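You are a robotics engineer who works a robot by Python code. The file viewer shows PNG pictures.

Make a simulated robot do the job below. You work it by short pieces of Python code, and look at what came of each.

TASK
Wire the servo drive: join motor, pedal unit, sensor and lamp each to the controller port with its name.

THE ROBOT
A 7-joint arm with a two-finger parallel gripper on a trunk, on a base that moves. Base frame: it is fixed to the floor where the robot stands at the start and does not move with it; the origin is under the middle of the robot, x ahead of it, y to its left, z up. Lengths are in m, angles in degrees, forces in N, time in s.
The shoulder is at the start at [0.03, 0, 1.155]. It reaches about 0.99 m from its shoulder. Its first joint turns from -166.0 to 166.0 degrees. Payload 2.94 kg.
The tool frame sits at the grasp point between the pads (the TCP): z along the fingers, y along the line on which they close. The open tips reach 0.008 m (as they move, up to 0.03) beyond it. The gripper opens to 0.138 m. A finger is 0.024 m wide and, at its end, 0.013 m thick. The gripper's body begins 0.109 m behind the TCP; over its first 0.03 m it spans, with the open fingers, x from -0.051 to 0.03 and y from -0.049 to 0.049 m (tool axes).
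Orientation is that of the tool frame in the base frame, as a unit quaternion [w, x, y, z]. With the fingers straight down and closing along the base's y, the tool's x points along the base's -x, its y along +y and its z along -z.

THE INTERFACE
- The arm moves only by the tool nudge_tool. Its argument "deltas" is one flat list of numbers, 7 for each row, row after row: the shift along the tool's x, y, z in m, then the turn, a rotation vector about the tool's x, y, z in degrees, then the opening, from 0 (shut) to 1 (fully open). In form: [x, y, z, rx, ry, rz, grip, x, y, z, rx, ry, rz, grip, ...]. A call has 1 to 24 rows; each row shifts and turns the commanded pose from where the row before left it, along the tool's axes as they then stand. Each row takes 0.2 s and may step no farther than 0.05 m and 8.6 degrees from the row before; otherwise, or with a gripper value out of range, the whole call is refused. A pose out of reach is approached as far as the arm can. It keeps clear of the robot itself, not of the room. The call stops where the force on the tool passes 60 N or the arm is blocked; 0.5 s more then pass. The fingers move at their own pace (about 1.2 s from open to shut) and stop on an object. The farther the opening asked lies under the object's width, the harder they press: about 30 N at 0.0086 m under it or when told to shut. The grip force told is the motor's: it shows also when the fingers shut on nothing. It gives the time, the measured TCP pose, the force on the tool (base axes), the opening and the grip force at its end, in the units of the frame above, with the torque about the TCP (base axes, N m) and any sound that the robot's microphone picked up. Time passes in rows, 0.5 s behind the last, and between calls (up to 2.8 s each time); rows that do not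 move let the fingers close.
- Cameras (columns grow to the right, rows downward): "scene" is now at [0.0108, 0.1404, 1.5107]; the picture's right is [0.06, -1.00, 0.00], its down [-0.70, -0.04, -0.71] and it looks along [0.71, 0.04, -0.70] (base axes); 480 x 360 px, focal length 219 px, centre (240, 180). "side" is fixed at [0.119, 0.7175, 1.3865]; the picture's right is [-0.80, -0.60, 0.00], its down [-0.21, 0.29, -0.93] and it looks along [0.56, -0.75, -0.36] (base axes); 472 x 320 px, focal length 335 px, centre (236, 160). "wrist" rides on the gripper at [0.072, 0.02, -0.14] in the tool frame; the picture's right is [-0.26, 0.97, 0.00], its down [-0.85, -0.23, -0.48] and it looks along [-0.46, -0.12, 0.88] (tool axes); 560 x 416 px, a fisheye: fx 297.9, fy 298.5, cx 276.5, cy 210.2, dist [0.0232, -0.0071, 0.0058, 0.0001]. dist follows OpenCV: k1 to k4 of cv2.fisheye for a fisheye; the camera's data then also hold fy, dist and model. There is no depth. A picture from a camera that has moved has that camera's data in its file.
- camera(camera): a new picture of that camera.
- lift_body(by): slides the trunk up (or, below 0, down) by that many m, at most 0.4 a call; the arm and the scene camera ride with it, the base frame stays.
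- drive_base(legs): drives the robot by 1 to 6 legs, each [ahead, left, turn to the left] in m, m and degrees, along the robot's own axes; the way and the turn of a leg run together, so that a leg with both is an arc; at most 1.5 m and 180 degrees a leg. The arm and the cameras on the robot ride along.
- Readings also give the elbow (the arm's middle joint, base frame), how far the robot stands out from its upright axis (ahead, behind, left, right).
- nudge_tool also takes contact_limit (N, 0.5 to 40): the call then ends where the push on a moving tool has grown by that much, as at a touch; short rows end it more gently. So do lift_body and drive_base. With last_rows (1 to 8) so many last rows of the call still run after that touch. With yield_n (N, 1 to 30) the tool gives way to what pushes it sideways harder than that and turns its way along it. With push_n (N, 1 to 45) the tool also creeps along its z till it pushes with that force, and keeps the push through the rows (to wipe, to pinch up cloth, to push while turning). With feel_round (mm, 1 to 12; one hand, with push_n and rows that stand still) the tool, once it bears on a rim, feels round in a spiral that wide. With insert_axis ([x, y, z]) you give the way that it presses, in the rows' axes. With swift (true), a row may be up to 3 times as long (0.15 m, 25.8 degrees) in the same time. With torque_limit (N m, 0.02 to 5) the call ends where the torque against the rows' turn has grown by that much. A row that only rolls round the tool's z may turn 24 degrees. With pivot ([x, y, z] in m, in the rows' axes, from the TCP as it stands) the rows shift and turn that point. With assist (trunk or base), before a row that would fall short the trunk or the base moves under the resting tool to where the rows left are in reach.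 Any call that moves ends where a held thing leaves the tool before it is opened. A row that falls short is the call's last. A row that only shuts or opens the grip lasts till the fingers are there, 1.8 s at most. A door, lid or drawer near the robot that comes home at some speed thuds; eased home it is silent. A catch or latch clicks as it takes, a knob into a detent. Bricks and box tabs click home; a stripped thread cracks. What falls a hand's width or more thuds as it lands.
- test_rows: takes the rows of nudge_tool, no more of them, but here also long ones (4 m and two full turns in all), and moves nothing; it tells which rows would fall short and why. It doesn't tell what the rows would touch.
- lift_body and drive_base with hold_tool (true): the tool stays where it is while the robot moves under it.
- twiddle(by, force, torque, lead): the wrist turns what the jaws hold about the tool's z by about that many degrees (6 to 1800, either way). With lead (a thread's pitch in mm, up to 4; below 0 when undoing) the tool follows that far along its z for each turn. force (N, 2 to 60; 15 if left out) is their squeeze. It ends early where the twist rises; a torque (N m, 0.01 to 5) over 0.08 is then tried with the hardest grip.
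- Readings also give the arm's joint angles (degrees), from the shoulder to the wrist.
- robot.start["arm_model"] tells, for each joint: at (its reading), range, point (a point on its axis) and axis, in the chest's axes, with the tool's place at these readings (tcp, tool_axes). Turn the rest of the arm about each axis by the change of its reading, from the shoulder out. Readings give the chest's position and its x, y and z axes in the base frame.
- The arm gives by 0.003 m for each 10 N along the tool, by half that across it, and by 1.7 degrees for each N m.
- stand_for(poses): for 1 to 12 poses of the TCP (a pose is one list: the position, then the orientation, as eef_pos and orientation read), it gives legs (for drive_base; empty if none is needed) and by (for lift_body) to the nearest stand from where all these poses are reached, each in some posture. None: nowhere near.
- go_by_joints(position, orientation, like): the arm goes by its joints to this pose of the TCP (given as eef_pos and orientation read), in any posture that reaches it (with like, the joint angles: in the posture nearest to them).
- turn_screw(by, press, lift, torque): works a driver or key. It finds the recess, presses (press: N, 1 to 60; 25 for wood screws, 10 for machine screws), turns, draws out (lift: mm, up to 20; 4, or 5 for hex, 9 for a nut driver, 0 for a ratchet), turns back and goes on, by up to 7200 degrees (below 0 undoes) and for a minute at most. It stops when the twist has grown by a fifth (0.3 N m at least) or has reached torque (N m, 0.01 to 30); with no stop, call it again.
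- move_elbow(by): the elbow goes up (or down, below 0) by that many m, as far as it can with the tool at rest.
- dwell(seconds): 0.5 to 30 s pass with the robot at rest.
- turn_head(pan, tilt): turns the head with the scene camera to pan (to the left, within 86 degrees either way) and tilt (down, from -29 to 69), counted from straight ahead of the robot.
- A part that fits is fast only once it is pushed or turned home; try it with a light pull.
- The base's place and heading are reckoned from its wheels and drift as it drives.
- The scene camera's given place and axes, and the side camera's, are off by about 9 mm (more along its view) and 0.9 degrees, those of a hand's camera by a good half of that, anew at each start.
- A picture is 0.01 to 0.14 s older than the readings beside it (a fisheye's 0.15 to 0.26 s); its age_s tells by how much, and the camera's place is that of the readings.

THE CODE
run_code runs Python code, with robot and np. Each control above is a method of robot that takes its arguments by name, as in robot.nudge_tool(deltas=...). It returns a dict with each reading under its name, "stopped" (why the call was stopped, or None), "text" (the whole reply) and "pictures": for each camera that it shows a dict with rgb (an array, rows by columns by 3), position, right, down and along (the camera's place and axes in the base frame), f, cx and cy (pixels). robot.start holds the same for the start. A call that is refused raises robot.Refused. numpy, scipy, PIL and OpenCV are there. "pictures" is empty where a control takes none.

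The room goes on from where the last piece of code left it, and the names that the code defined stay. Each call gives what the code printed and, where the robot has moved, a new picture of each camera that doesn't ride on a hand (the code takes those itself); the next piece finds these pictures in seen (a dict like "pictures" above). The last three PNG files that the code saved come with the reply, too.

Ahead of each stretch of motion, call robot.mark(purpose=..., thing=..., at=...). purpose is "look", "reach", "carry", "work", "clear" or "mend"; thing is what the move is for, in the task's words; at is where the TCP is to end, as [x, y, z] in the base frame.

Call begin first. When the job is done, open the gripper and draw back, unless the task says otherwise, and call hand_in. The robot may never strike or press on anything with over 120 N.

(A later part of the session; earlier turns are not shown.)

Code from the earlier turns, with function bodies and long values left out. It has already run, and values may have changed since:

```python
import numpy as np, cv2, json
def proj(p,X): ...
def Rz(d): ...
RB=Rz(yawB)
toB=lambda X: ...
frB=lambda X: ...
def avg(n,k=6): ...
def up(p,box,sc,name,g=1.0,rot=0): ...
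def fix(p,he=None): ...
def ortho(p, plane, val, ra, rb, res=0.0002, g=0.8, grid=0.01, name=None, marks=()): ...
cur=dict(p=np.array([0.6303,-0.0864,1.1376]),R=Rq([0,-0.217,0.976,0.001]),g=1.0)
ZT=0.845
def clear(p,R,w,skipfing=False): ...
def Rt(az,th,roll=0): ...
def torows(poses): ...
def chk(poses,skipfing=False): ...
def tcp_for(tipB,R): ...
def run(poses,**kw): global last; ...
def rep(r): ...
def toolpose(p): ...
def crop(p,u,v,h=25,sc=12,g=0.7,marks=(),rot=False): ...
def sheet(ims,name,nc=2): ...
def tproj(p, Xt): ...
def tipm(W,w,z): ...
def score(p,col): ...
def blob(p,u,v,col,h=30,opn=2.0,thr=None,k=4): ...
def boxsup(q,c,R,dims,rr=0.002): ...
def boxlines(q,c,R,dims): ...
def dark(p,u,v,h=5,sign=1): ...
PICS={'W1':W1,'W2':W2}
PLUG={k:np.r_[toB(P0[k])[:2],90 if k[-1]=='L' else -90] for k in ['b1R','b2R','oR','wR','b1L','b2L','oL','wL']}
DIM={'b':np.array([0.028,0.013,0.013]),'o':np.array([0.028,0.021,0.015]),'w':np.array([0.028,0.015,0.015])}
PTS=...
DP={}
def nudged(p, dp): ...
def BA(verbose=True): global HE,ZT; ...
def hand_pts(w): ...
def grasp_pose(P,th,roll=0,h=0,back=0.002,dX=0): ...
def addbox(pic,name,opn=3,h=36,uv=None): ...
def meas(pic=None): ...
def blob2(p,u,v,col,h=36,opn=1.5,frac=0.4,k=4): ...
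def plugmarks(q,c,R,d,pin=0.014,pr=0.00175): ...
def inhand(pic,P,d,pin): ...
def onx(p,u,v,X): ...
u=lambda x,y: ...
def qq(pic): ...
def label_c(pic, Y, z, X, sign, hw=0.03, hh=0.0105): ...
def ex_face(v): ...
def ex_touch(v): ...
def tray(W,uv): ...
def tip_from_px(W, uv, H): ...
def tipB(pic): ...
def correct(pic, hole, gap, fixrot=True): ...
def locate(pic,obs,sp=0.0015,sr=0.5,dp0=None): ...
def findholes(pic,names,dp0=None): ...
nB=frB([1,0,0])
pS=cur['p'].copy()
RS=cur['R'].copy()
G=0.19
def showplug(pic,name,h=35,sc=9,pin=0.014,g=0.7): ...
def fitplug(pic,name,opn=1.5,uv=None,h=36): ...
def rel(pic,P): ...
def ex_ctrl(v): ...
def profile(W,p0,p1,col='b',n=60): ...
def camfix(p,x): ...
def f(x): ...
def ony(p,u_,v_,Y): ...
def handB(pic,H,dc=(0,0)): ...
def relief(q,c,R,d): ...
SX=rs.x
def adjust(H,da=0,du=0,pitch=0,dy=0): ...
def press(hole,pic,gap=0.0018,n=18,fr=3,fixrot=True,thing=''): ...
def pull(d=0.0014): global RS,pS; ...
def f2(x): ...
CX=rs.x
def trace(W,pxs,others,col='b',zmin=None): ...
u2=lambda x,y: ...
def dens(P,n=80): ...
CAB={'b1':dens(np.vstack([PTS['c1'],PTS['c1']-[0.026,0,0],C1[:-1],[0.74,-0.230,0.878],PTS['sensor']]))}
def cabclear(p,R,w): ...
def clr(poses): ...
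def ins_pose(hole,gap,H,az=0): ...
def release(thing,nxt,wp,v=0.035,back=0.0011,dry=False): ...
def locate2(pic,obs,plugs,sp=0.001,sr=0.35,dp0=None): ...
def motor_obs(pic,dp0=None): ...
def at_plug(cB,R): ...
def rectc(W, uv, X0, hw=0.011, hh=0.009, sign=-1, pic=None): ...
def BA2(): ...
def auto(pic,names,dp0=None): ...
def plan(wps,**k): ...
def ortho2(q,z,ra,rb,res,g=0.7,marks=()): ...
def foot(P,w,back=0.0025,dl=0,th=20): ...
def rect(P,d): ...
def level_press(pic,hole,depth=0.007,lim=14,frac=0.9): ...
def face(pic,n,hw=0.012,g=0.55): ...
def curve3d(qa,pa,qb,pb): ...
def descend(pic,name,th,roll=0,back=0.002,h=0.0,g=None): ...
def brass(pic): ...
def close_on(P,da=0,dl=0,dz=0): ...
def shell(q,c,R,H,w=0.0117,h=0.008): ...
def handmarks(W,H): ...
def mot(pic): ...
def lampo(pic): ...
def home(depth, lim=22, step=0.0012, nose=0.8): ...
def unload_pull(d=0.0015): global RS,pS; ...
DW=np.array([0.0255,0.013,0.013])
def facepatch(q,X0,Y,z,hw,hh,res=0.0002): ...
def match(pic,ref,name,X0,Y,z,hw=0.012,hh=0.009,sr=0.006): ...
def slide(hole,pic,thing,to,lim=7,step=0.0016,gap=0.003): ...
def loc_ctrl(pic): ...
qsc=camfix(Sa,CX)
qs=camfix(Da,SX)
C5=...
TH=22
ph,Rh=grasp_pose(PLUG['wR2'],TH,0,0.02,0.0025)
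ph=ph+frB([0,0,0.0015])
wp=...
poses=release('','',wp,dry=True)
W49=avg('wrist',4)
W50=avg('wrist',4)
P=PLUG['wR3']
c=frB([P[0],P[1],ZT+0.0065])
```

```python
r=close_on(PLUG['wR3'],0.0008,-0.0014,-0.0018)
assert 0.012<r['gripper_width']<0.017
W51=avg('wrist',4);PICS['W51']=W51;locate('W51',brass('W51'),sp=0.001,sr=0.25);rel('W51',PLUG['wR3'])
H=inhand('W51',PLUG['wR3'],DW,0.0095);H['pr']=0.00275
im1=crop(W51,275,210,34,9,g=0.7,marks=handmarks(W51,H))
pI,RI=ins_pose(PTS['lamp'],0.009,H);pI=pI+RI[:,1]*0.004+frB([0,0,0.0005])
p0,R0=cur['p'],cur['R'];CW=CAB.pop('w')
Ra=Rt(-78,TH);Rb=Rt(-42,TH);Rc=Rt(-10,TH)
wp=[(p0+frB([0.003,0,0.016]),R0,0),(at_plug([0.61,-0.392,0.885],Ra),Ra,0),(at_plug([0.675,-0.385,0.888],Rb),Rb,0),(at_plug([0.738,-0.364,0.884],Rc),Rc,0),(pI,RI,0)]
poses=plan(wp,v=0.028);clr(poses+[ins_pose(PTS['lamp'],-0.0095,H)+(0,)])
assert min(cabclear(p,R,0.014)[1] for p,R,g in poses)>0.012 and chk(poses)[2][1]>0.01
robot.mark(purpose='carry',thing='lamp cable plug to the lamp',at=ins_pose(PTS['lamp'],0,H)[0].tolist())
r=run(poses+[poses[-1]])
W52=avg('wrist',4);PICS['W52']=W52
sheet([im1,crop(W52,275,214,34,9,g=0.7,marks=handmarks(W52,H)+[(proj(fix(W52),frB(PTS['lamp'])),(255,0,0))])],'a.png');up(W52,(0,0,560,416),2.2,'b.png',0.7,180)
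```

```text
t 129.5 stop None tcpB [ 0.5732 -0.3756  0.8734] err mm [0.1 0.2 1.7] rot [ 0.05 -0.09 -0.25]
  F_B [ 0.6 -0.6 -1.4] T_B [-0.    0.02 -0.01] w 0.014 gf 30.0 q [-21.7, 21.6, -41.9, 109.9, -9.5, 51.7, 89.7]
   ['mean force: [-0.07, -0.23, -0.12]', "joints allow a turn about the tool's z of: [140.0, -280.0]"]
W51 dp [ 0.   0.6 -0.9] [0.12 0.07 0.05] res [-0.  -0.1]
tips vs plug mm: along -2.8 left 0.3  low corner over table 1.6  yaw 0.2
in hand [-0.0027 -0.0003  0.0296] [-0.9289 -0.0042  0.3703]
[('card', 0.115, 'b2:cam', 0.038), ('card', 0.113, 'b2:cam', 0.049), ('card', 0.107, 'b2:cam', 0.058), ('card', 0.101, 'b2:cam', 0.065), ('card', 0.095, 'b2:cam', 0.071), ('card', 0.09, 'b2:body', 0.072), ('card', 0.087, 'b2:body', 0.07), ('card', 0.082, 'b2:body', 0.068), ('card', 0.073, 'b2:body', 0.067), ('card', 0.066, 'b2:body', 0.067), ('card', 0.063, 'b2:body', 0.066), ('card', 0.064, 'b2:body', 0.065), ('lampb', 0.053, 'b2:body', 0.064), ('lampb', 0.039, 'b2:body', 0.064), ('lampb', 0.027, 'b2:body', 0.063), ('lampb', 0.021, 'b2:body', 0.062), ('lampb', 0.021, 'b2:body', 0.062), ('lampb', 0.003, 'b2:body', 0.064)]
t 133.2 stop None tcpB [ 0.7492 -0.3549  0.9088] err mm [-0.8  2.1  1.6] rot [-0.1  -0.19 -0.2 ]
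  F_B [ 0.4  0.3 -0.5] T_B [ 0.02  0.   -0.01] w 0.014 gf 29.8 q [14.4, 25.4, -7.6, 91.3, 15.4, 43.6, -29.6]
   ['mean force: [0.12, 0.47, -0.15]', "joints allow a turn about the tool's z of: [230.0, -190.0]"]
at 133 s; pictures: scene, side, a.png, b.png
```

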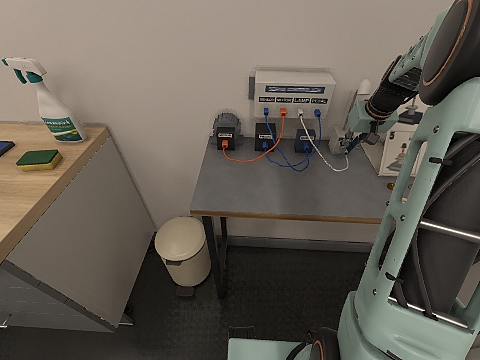

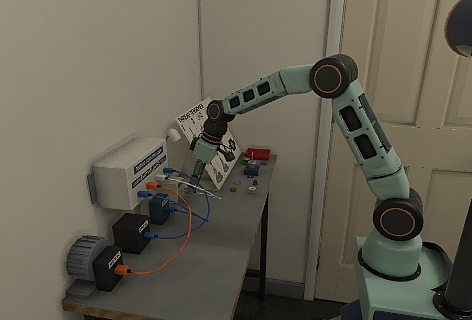

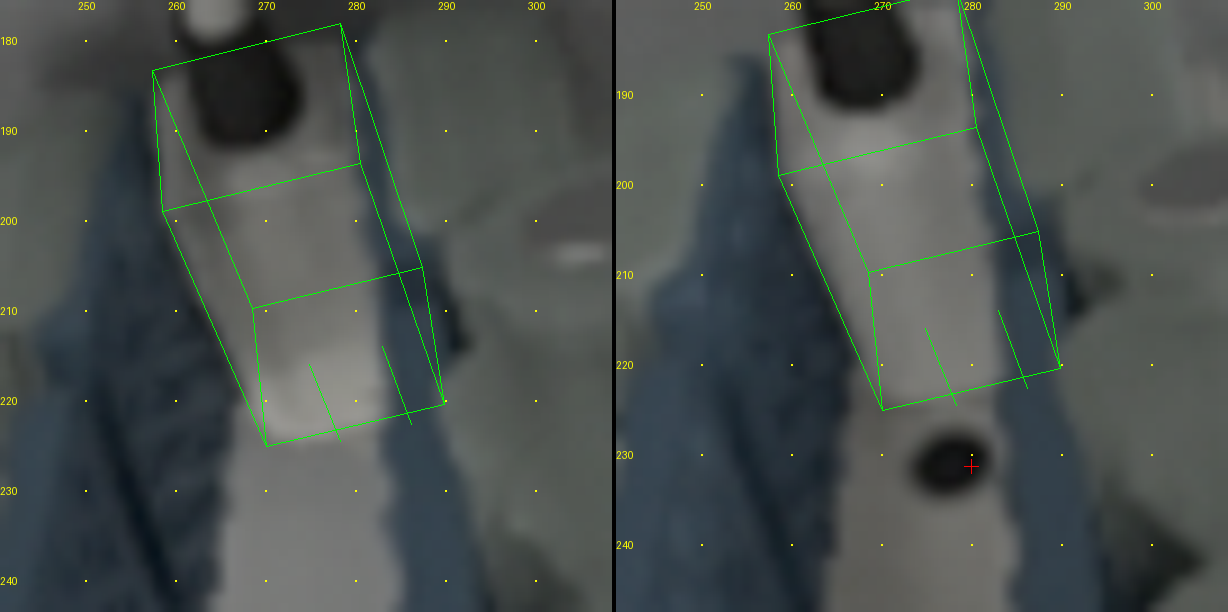

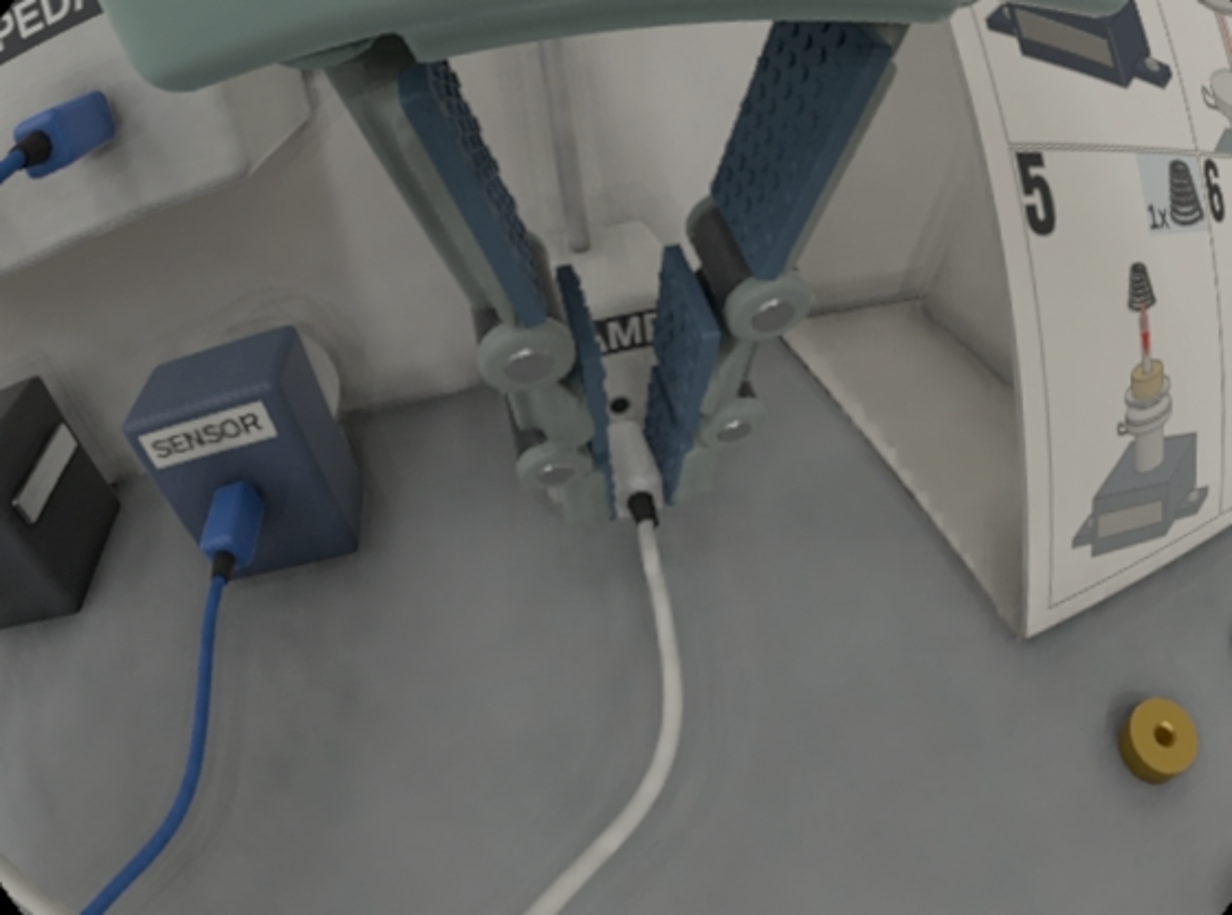

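```python
H=adjust(H,0.0006,0.0007,0,-0.0001);DP['W52']=np.zeros(6)
o52=[('lamp',np.array([277.6,230.8])),('Lsens',label_c('W52',PTS['Lsens'][1],PTS['Lsens'][2],PTS['Lsens'][0],1)),('brass',np.array(u2(1165,734)))]
locate('W52',o52,sp=0.0012,sr=0.3);print(tipB('W52'),PTS['lamp'])
assert np.linalg.norm(tipB('W52')[0][1:]-PTS['lamp'][1:])<0.008
r=slide(PTS['lamp'],'W52','lamp cable plug into the lamp',0.010,gap=0.004)
def loc_lamp(pic):
    DP[pic]=np.zeros(6);locate(pic,[('Lsens',label_c(pic,PTS['Lsens'][1],PTS['Lsens'][2],PTS['Lsens'][0],1))],sp=0.001,sr=0.25);print(tipB(pic))
W53=avg('wrist',4);PICS['W53']=W53;loc_lamp('W53')
sheet([crop(W53,275,210,34,10,g=0.7,marks=[tproj(W53,H['tip']),(proj(qq('W53'),frB(PTS['lamp'])),(255,0,0))])],'d.png',1)
```

```text
W52 label [-0.2556 -0.2093  0.8989  0.9122] size 0.0464 0.0133
W52 dp [0.4 1.8 0.3] [-0.2  -0.01 -0.36] res [ 0.3  0.2 -0.2 -0.1 -0.1 -0.2]
(array([ 0.7856, -0.3557,  0.883 ]), array([ 0.9999, -0.01  ,  0.0047])) [ 0.7948 -0.3609  0.8802]
move tip mm [ 5.2 -5.2 -2.8] rot [0.33 0.27 0.57]
t 135.7 stop stopped in row 9: the force on the tool changed by as much as was asked; the commanded pose now lies on the row's line, as far along as the tool got tcpB [ 0.7641 -0.3625  0.9058] err mm [0. 0. 0.] rot [0. 0. 0.]
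  F_B [-0.8  1.3 -1.2] T_B [0.03 0.05 0.04] w 0.014 gf 30.4 q [15.7, 28.1, -6.9, 87.1, 16.1, 45.9, -31.2]
   ["joints allow a turn about the tool's z of: [230.0, -190.0]", "stopped in row 9: the force on the tool changed by as much as was asked; the commanded pose now lies on the row's line, as far along as the tool got"]
W53 label [-0.2552 -0.2089  0.9     0.9133] size 0.0463 0.0133
W53 dp [-0.2  0.  -0.3] [-0.04  0.01  0.03] res [-0. -0.]
(array([ 0.7985, -0.3618,  0.8809]), array([ 0.9999,  0.0142, -0.0013]))
at 136 s; pictures: scene, side, d.png
```

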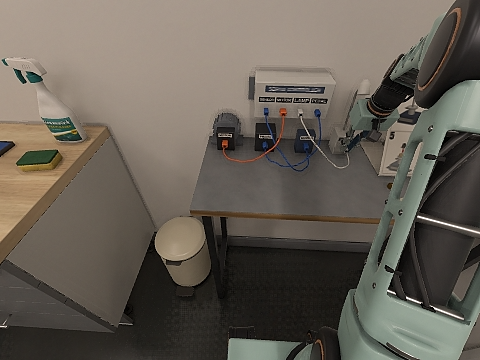

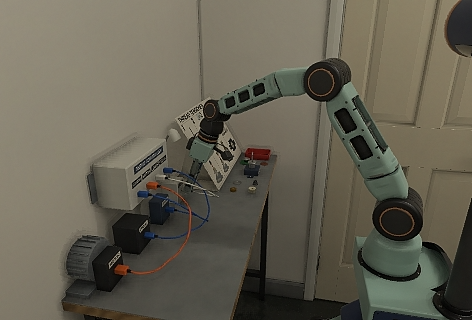

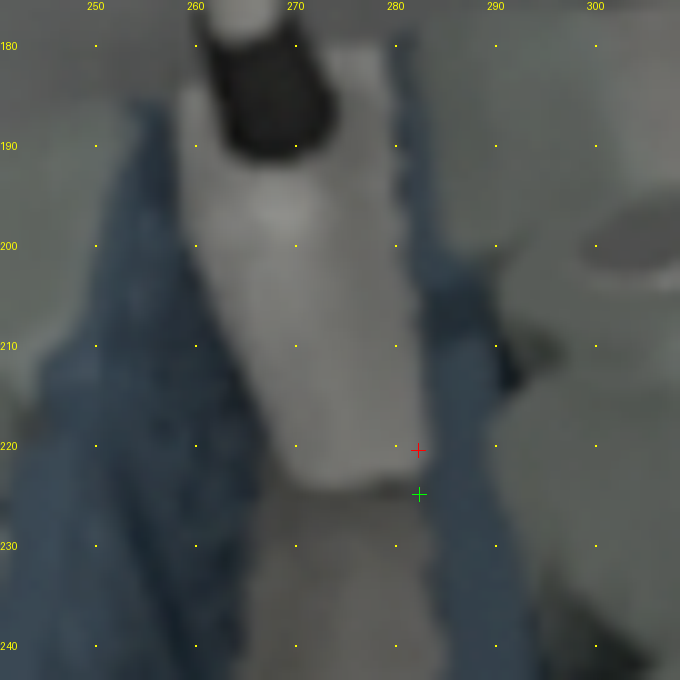

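```python
r=home(0.0135,nose=0.4)
if 'snap' in r['text']:
    if r['stopped']: r=pull(0.0022)
    else: r=unload_pull(0.0019)
    print('mean in bench axes',toB(r['mean force']))
W54=avg('wrist',4);PICS['W54']=W54;loc_lamp('W54')
cs=frB(PTS['lamp']-[0.013,0,0])
sheet([crop(W54,275,208,40,9,g=0.7,marks=boxlines(qq('W54'),cs,RB,H['d']))],'a.png',1);up(W54,(0,0,560,416),2.2,'b.png',0.7,180)
```

```text
t 138.3 stop None tcpB [ 0.7677 -0.363   0.9064] err mm [-9.7 -0.5  0.8] rot [ 0.03  0.67 -0.5 ]
  F_B [-13.5   0.6   0.4] T_B [ 0.02  0.27 -0.01] w 0.014 gf 29.9 q [15.2, 29.3, -7.2, 85.3, 15.8, 46.8, -29.9]
   ["joints allow a turn about the tool's z of: [230.0, -190.0]", 'heard: snap']
t 139.4 stop None tcpB [ 0.7687 -0.3631  0.9061] err mm [ 2.8 -0.6  0.5] rot [-0.21 -0.59 -0.62]
  F_B [ 8.9 -0.1 -2.1] T_B [-0.05 -0.13 -0.05] w 0.014 gf 29.9 q [15.6, 28.0, -6.8, 87.6, 16.5, 44.4, -30.9]
   ['mean force: [7.75, 2.74, -1.93]', "joints allow a turn about the tool's z of: [230.0, -190.0]"]
moved mm [ 0.9425 -0.1085 -0.3   ]
mean in bench axes [ 8.1819 -0.792  -1.93  ]
W54 label [-0.2553 -0.2091  0.8992  0.9125] size 0.0462 0.0133
W54 dp [-0.   0.3  0.2] [ 0.03 -0.01  0.02] res [0. 0.]
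(array([ 0.8039, -0.3618,  0.8811]), array([0.9998, 0.007 , 0.0168]))
at 139 s; pictures: scene, side, a.png, b.png
```

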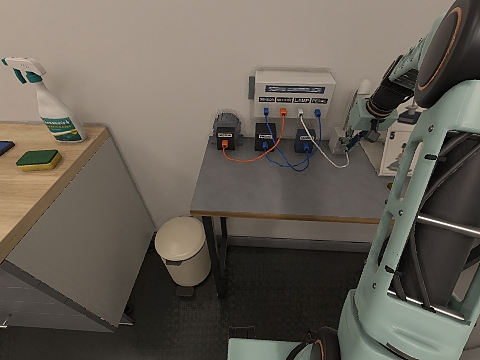

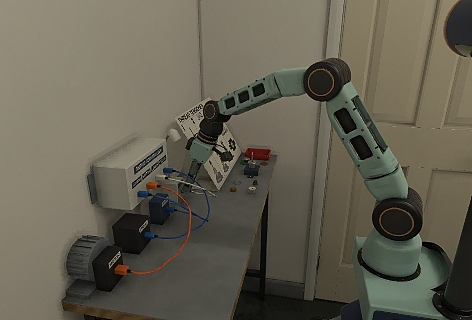

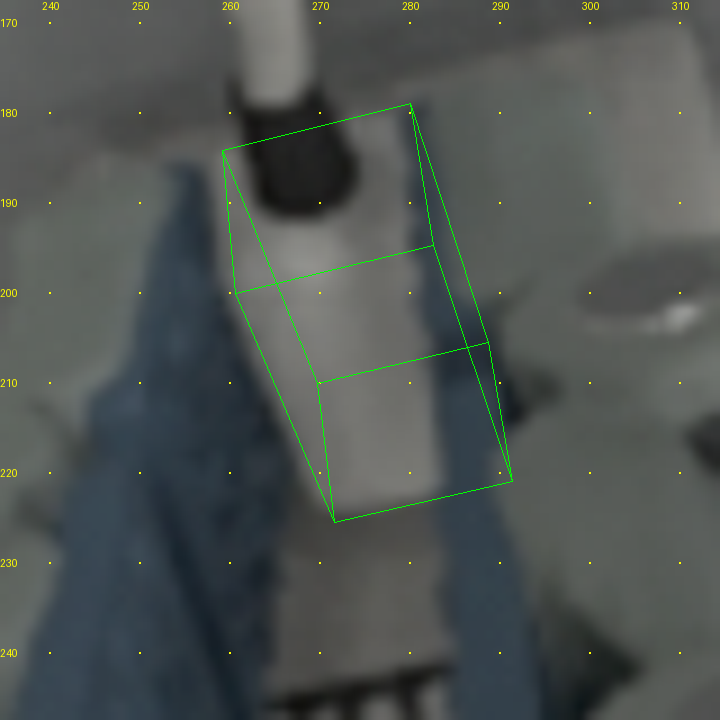

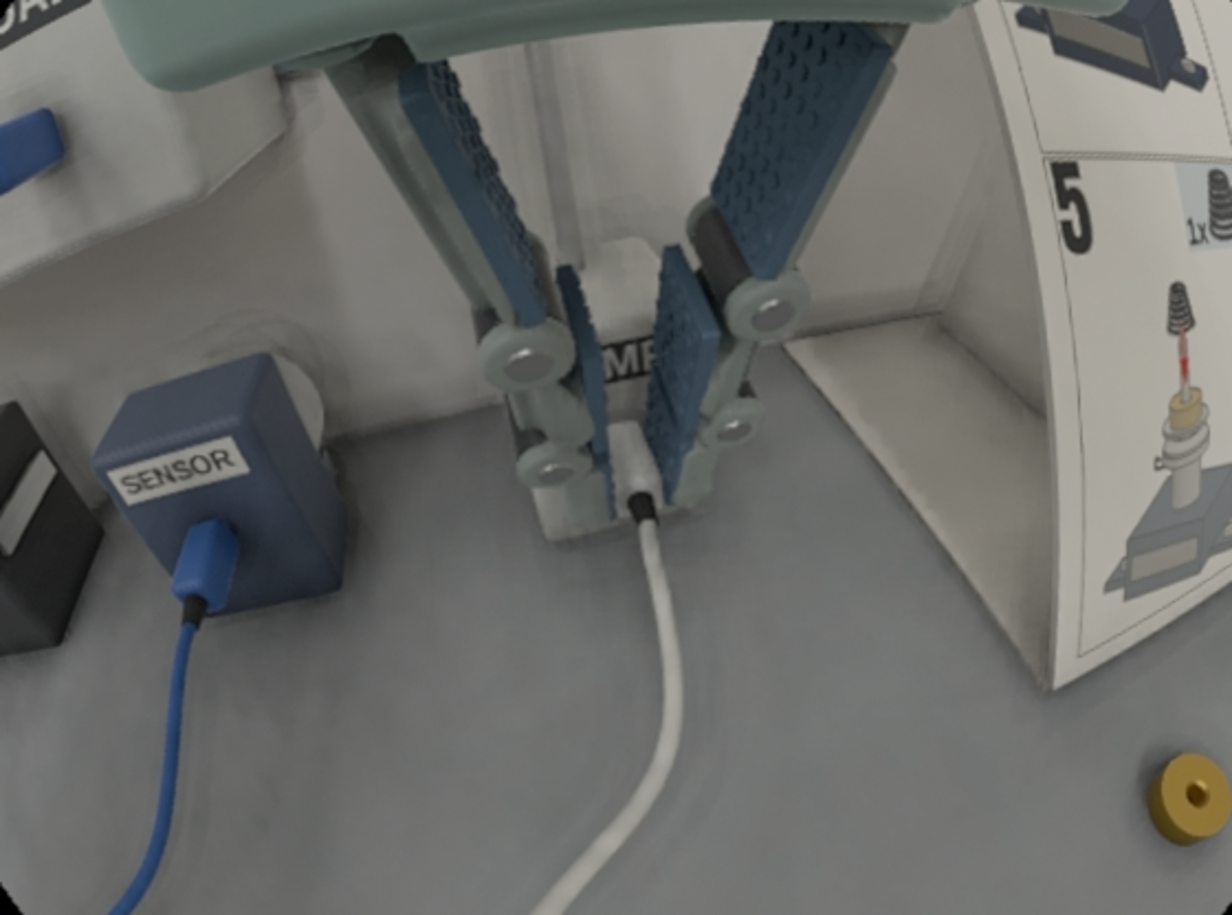

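```python
p0=cur['p'].copy();R=cur['R']
r=run([(p0+nB*0.003,R,0),(p0+nB*0.006,R,0),(p0+nB*0.006,R,0),(p0+nB*0.006,R,0)]);print(toB(r['mean force']))
W55=avg('wrist',4);PICS['W55']=W55;loc_lamp('W55')
sheet([crop(W55,275,208,40,9,g=0.7,marks=boxlines(qq('W55'),cs,RB,H['d']))],'d.png',1)
Sa=avg('scene',8);Da=avg('side',8);qsc=camfix(Sa,CX);qs=camfix(Da,SX)
sheet([crop(Da,190,190,45,8,g=0.6),crop(Sa,325,140,45,8,g=0.7)],'e.png')
```

```text
t 140.3 stop None tcpB [ 0.769  -0.3632  0.9066] err mm [-2.8 -0.8  1. ] rot [ 0.07  0.29 -0.47]
  F_B [-2.5  1.1  0.6] T_B [0.04 0.13 0.01] w 0.014 gf 30.0 q [15.5, 28.9, -6.9, 86.0, 16.1, 46.1, -30.4]
   ['mean force: [-3.66, -0.87, -0.24]', "joints allow a turn about the tool's z of: [230.0, -190.0]"]
[-3.6848  0.7583 -0.24  ]
W55 label [-0.2558 -0.2095  0.8983  0.9116] size 0.0463 0.0134
W55 dp [0.  0.7 0.8] [ 0.12 -0.03  0.02] res [0.1 0. ]
(array([ 0.8035, -0.3619,  0.8809]), array([1.    , 0.0071, 0.0009]))
at 140 s; pictures: scene, side, d.png, e.png
```

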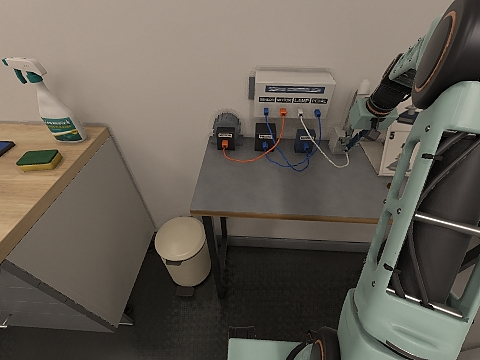

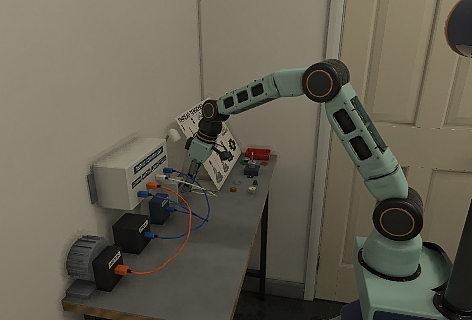

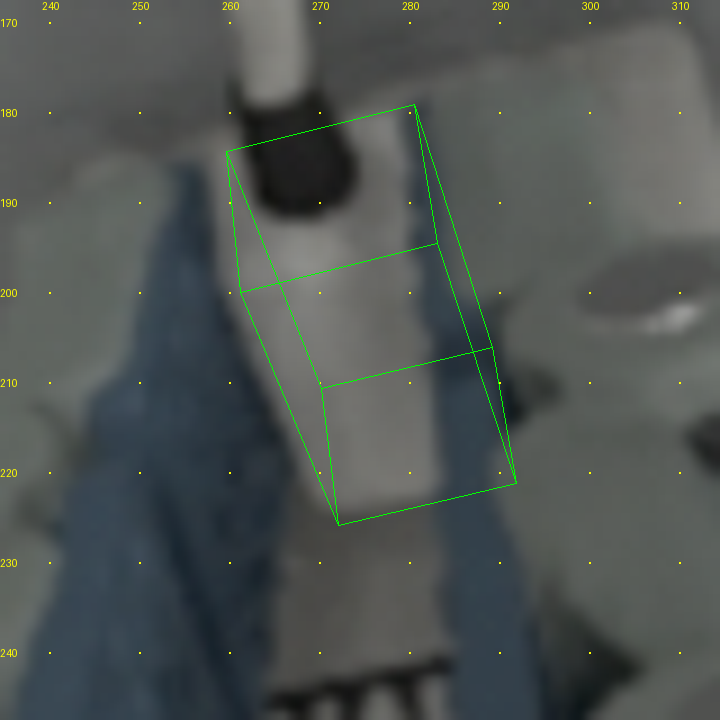

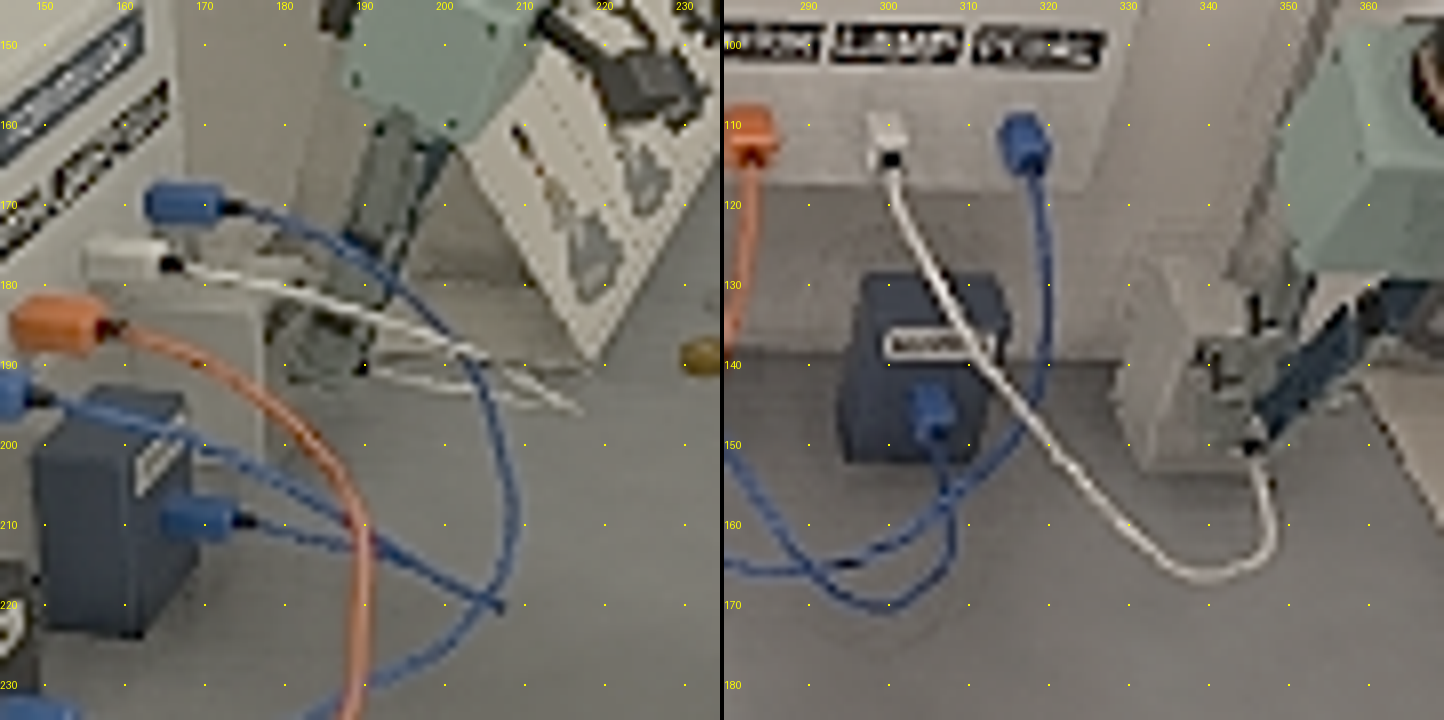

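```python
CAB['w']=dens(np.array([PTS['lamp'],[0.76,-0.361,0.88],[0.715,-0.358,0.878],[0.675,-0.338,0.888],[0.652,-0.295,0.91],[0.655,-0.24,0.95],[0.69,-0.205,0.985],[0.76,-0.188,1.004],PTS['c3']]))
pS=cur['p']-nB*0.002;RS=cur['R']
wp=[(pS+frB([-0.016,0,0.026]),RS,G),(frB([0.69,-0.362,1.0]),Rt(0,20),0.3),(frB([0.61,-0.34,1.085]),Rt(0,14),0.8),(frB([0.56,-0.31,1.125]),Rt(0,10),1.0)]
poses=release('','',wp,back=0,dry=True)
assert min(cabclear(p,R,g*0.138)[1] for p,R,g in poses)>0.012 and chk(poses)[2][1]>0.008
robot.mark(purpose='clear',thing='lamp cable plug in the lamp',at=wp[-1][0].tolist())
run([(pS,RS,G*0.5),(pS,RS,G)]);r=run(poses+[poses[-1]])
W56=avg('wrist',6);PICS['W56']=W56;up(W56,(0,0,560,416),2.5,'a.png',0.7,180)
Sa=avg('scene',10);Da=avg('side',10);qsc=camfix(Sa,CX);qs=camfix(Da,SX)
mk=[]
for n in('c1','c2','c3','c4','motor','pedal','sensor','lamp'):
    d=DIM['o'] if n in('c2','motor') else DIM['b'];mk+=boxlines(qs,frB(PTS[n]-[0.013,0,0]),RB,d)
sheet([crop(Da,165,218,62,10,g=0.6,marks=mk)],'b.png',1);up(Sa,(200,60,390,215),6,'c.png',0.75)
```

```text
[('lampb', 0.013, 'w:tip', 0.015), ('lampb', 0.041, 'w:tip', 0.045), ('lamph', 0.07, 'w:tip', 0.069), ('card', 0.092, 'w:tip', 0.076), ('lamph', 0.116, 'b2:tip', 0.079), ('lamph', 0.143, 'b2:tip', 0.096), ('lamph', 0.172, 'w:tip', 0.123), ('lamph', 0.194, 'w:tip', 0.144), ('lamph', 0.205, 'w:tip', 0.155), ('lamph', 0.205, 'w:tip', 0.155)]
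t 141.0 stop None tcpB [ 0.77   -0.3625  0.9054] err mm [ 0.1  0.  -0.2] rot [ 0.19 -0.21 -0.42]
  F_B [-0.1 -0.2  0. ] T_B [ 0.01 -0.02  0.  ] w 0.0261 gf 0.0 q [15.7, 28.7, -6.7, 86.4, 16.4, 45.4, -30.7]
   ["joints allow a turn about the tool's z of: [230.0, -190.0]"]
t 143.4 stop None tcpB [ 0.5594 -0.3079  1.1249] err mm [-0.6  2.1 -0.1] rot [-0.14 -0.3  -0.32]
  F_B [-0.2 -0.5  0.5] T_B [-0.02  0.02  0.01] w 0.138 gf 0.0 q [12.4, -2.2, -7.8, 88.4, 3.1, 84.1, -19.8]
   ['mean force: [-0.45, 0.09, -0.14]', "joints allow a turn about the tool's z of: [190.0, -150.0]"]
at 143 s; pictures: scene, side, a.png, b.png, c.png
```

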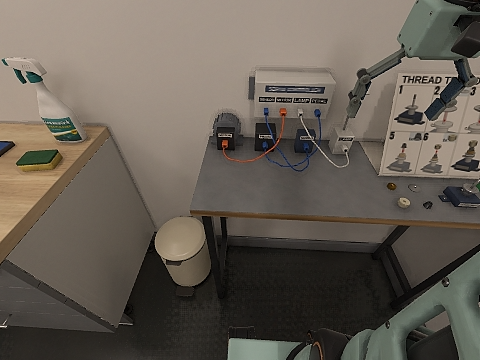

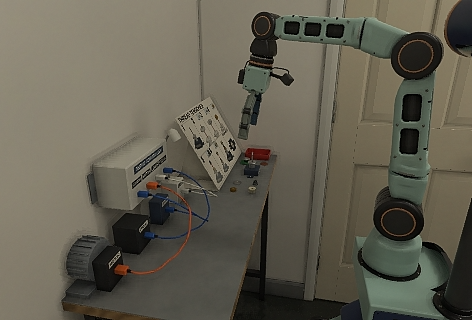

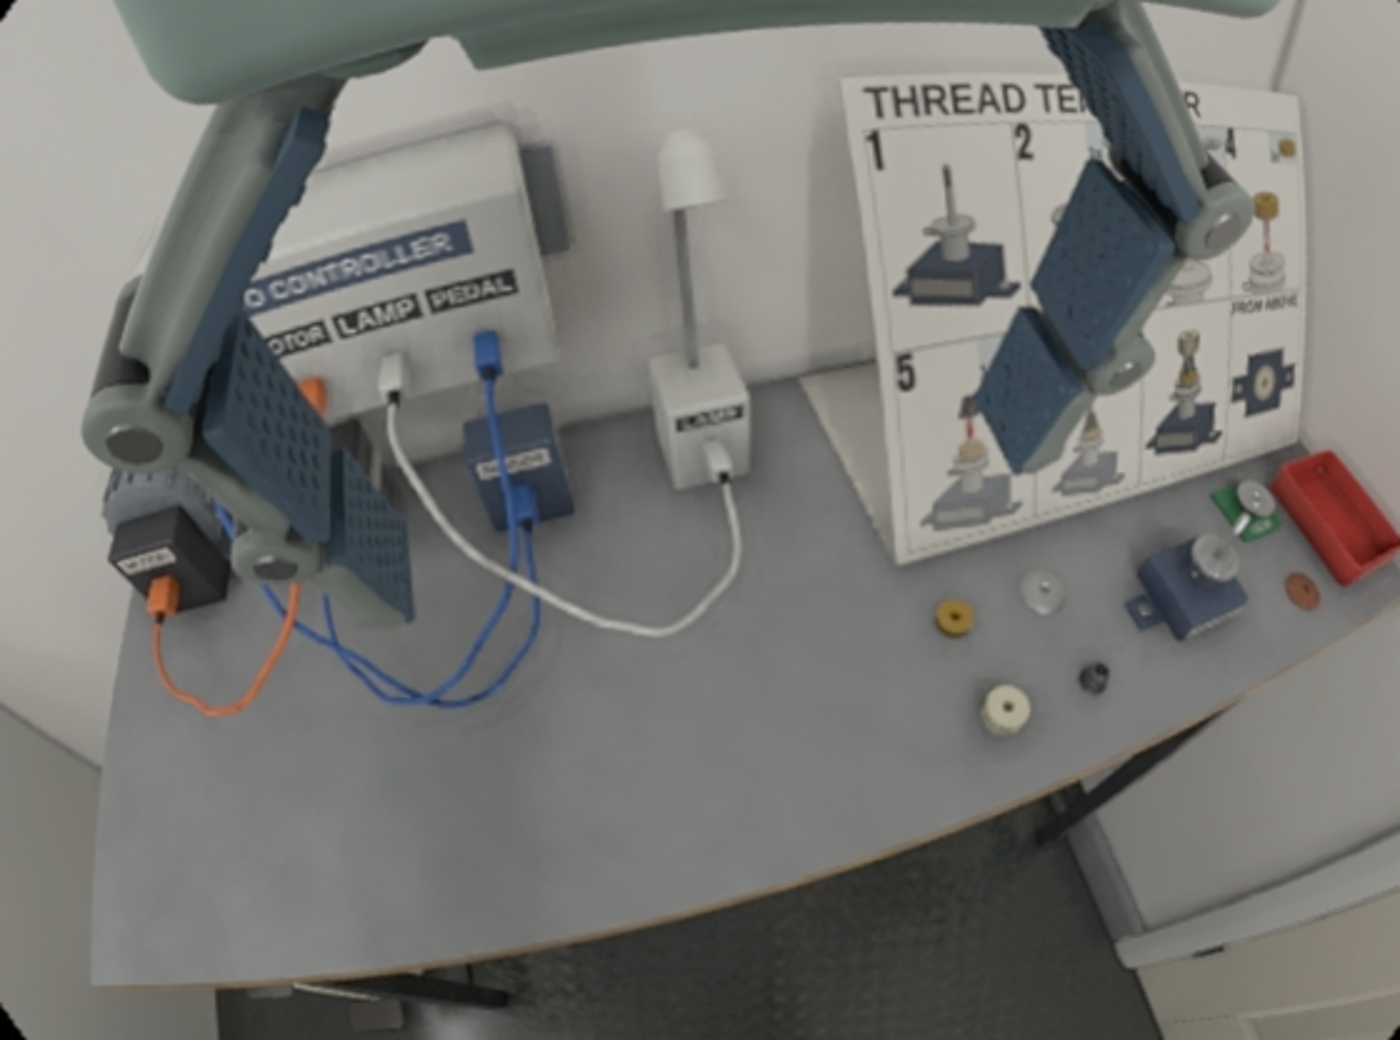

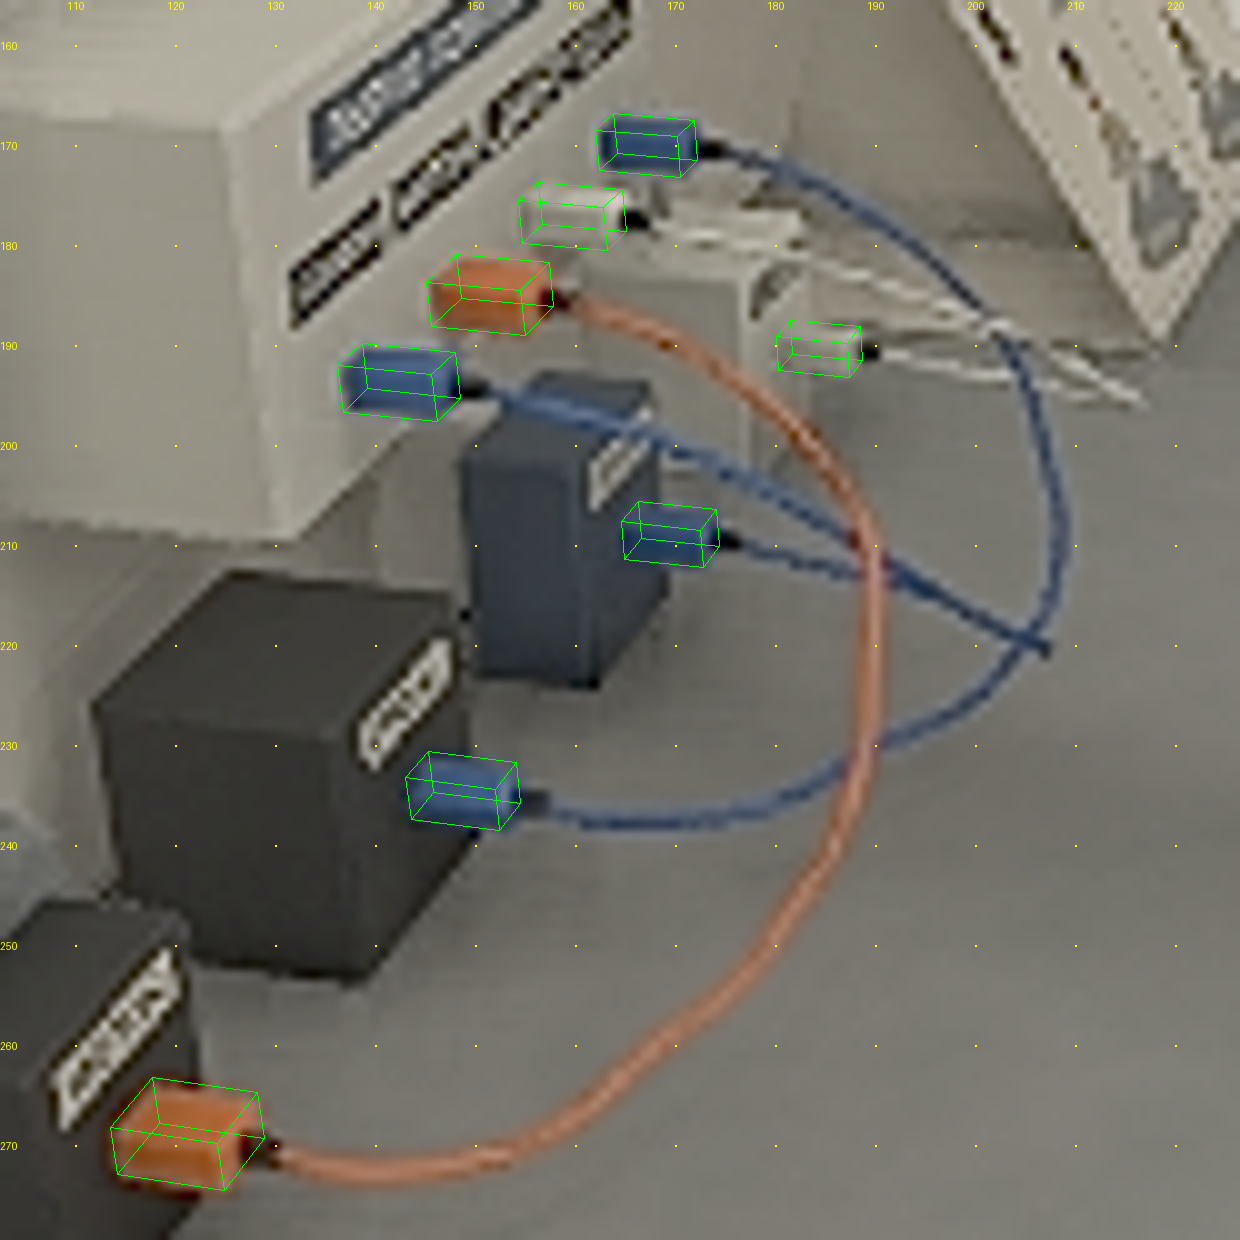

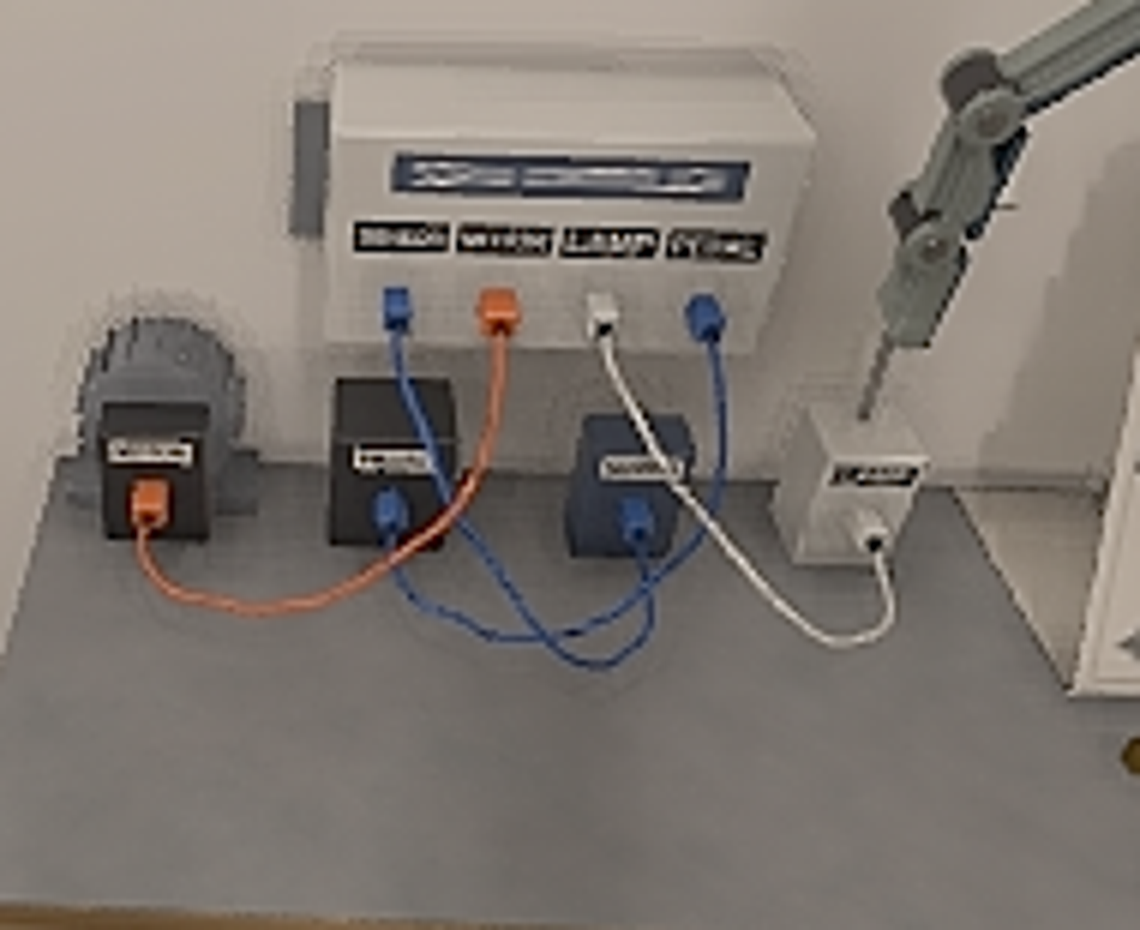

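Request:
hand_in()

```text
Handed in.
```

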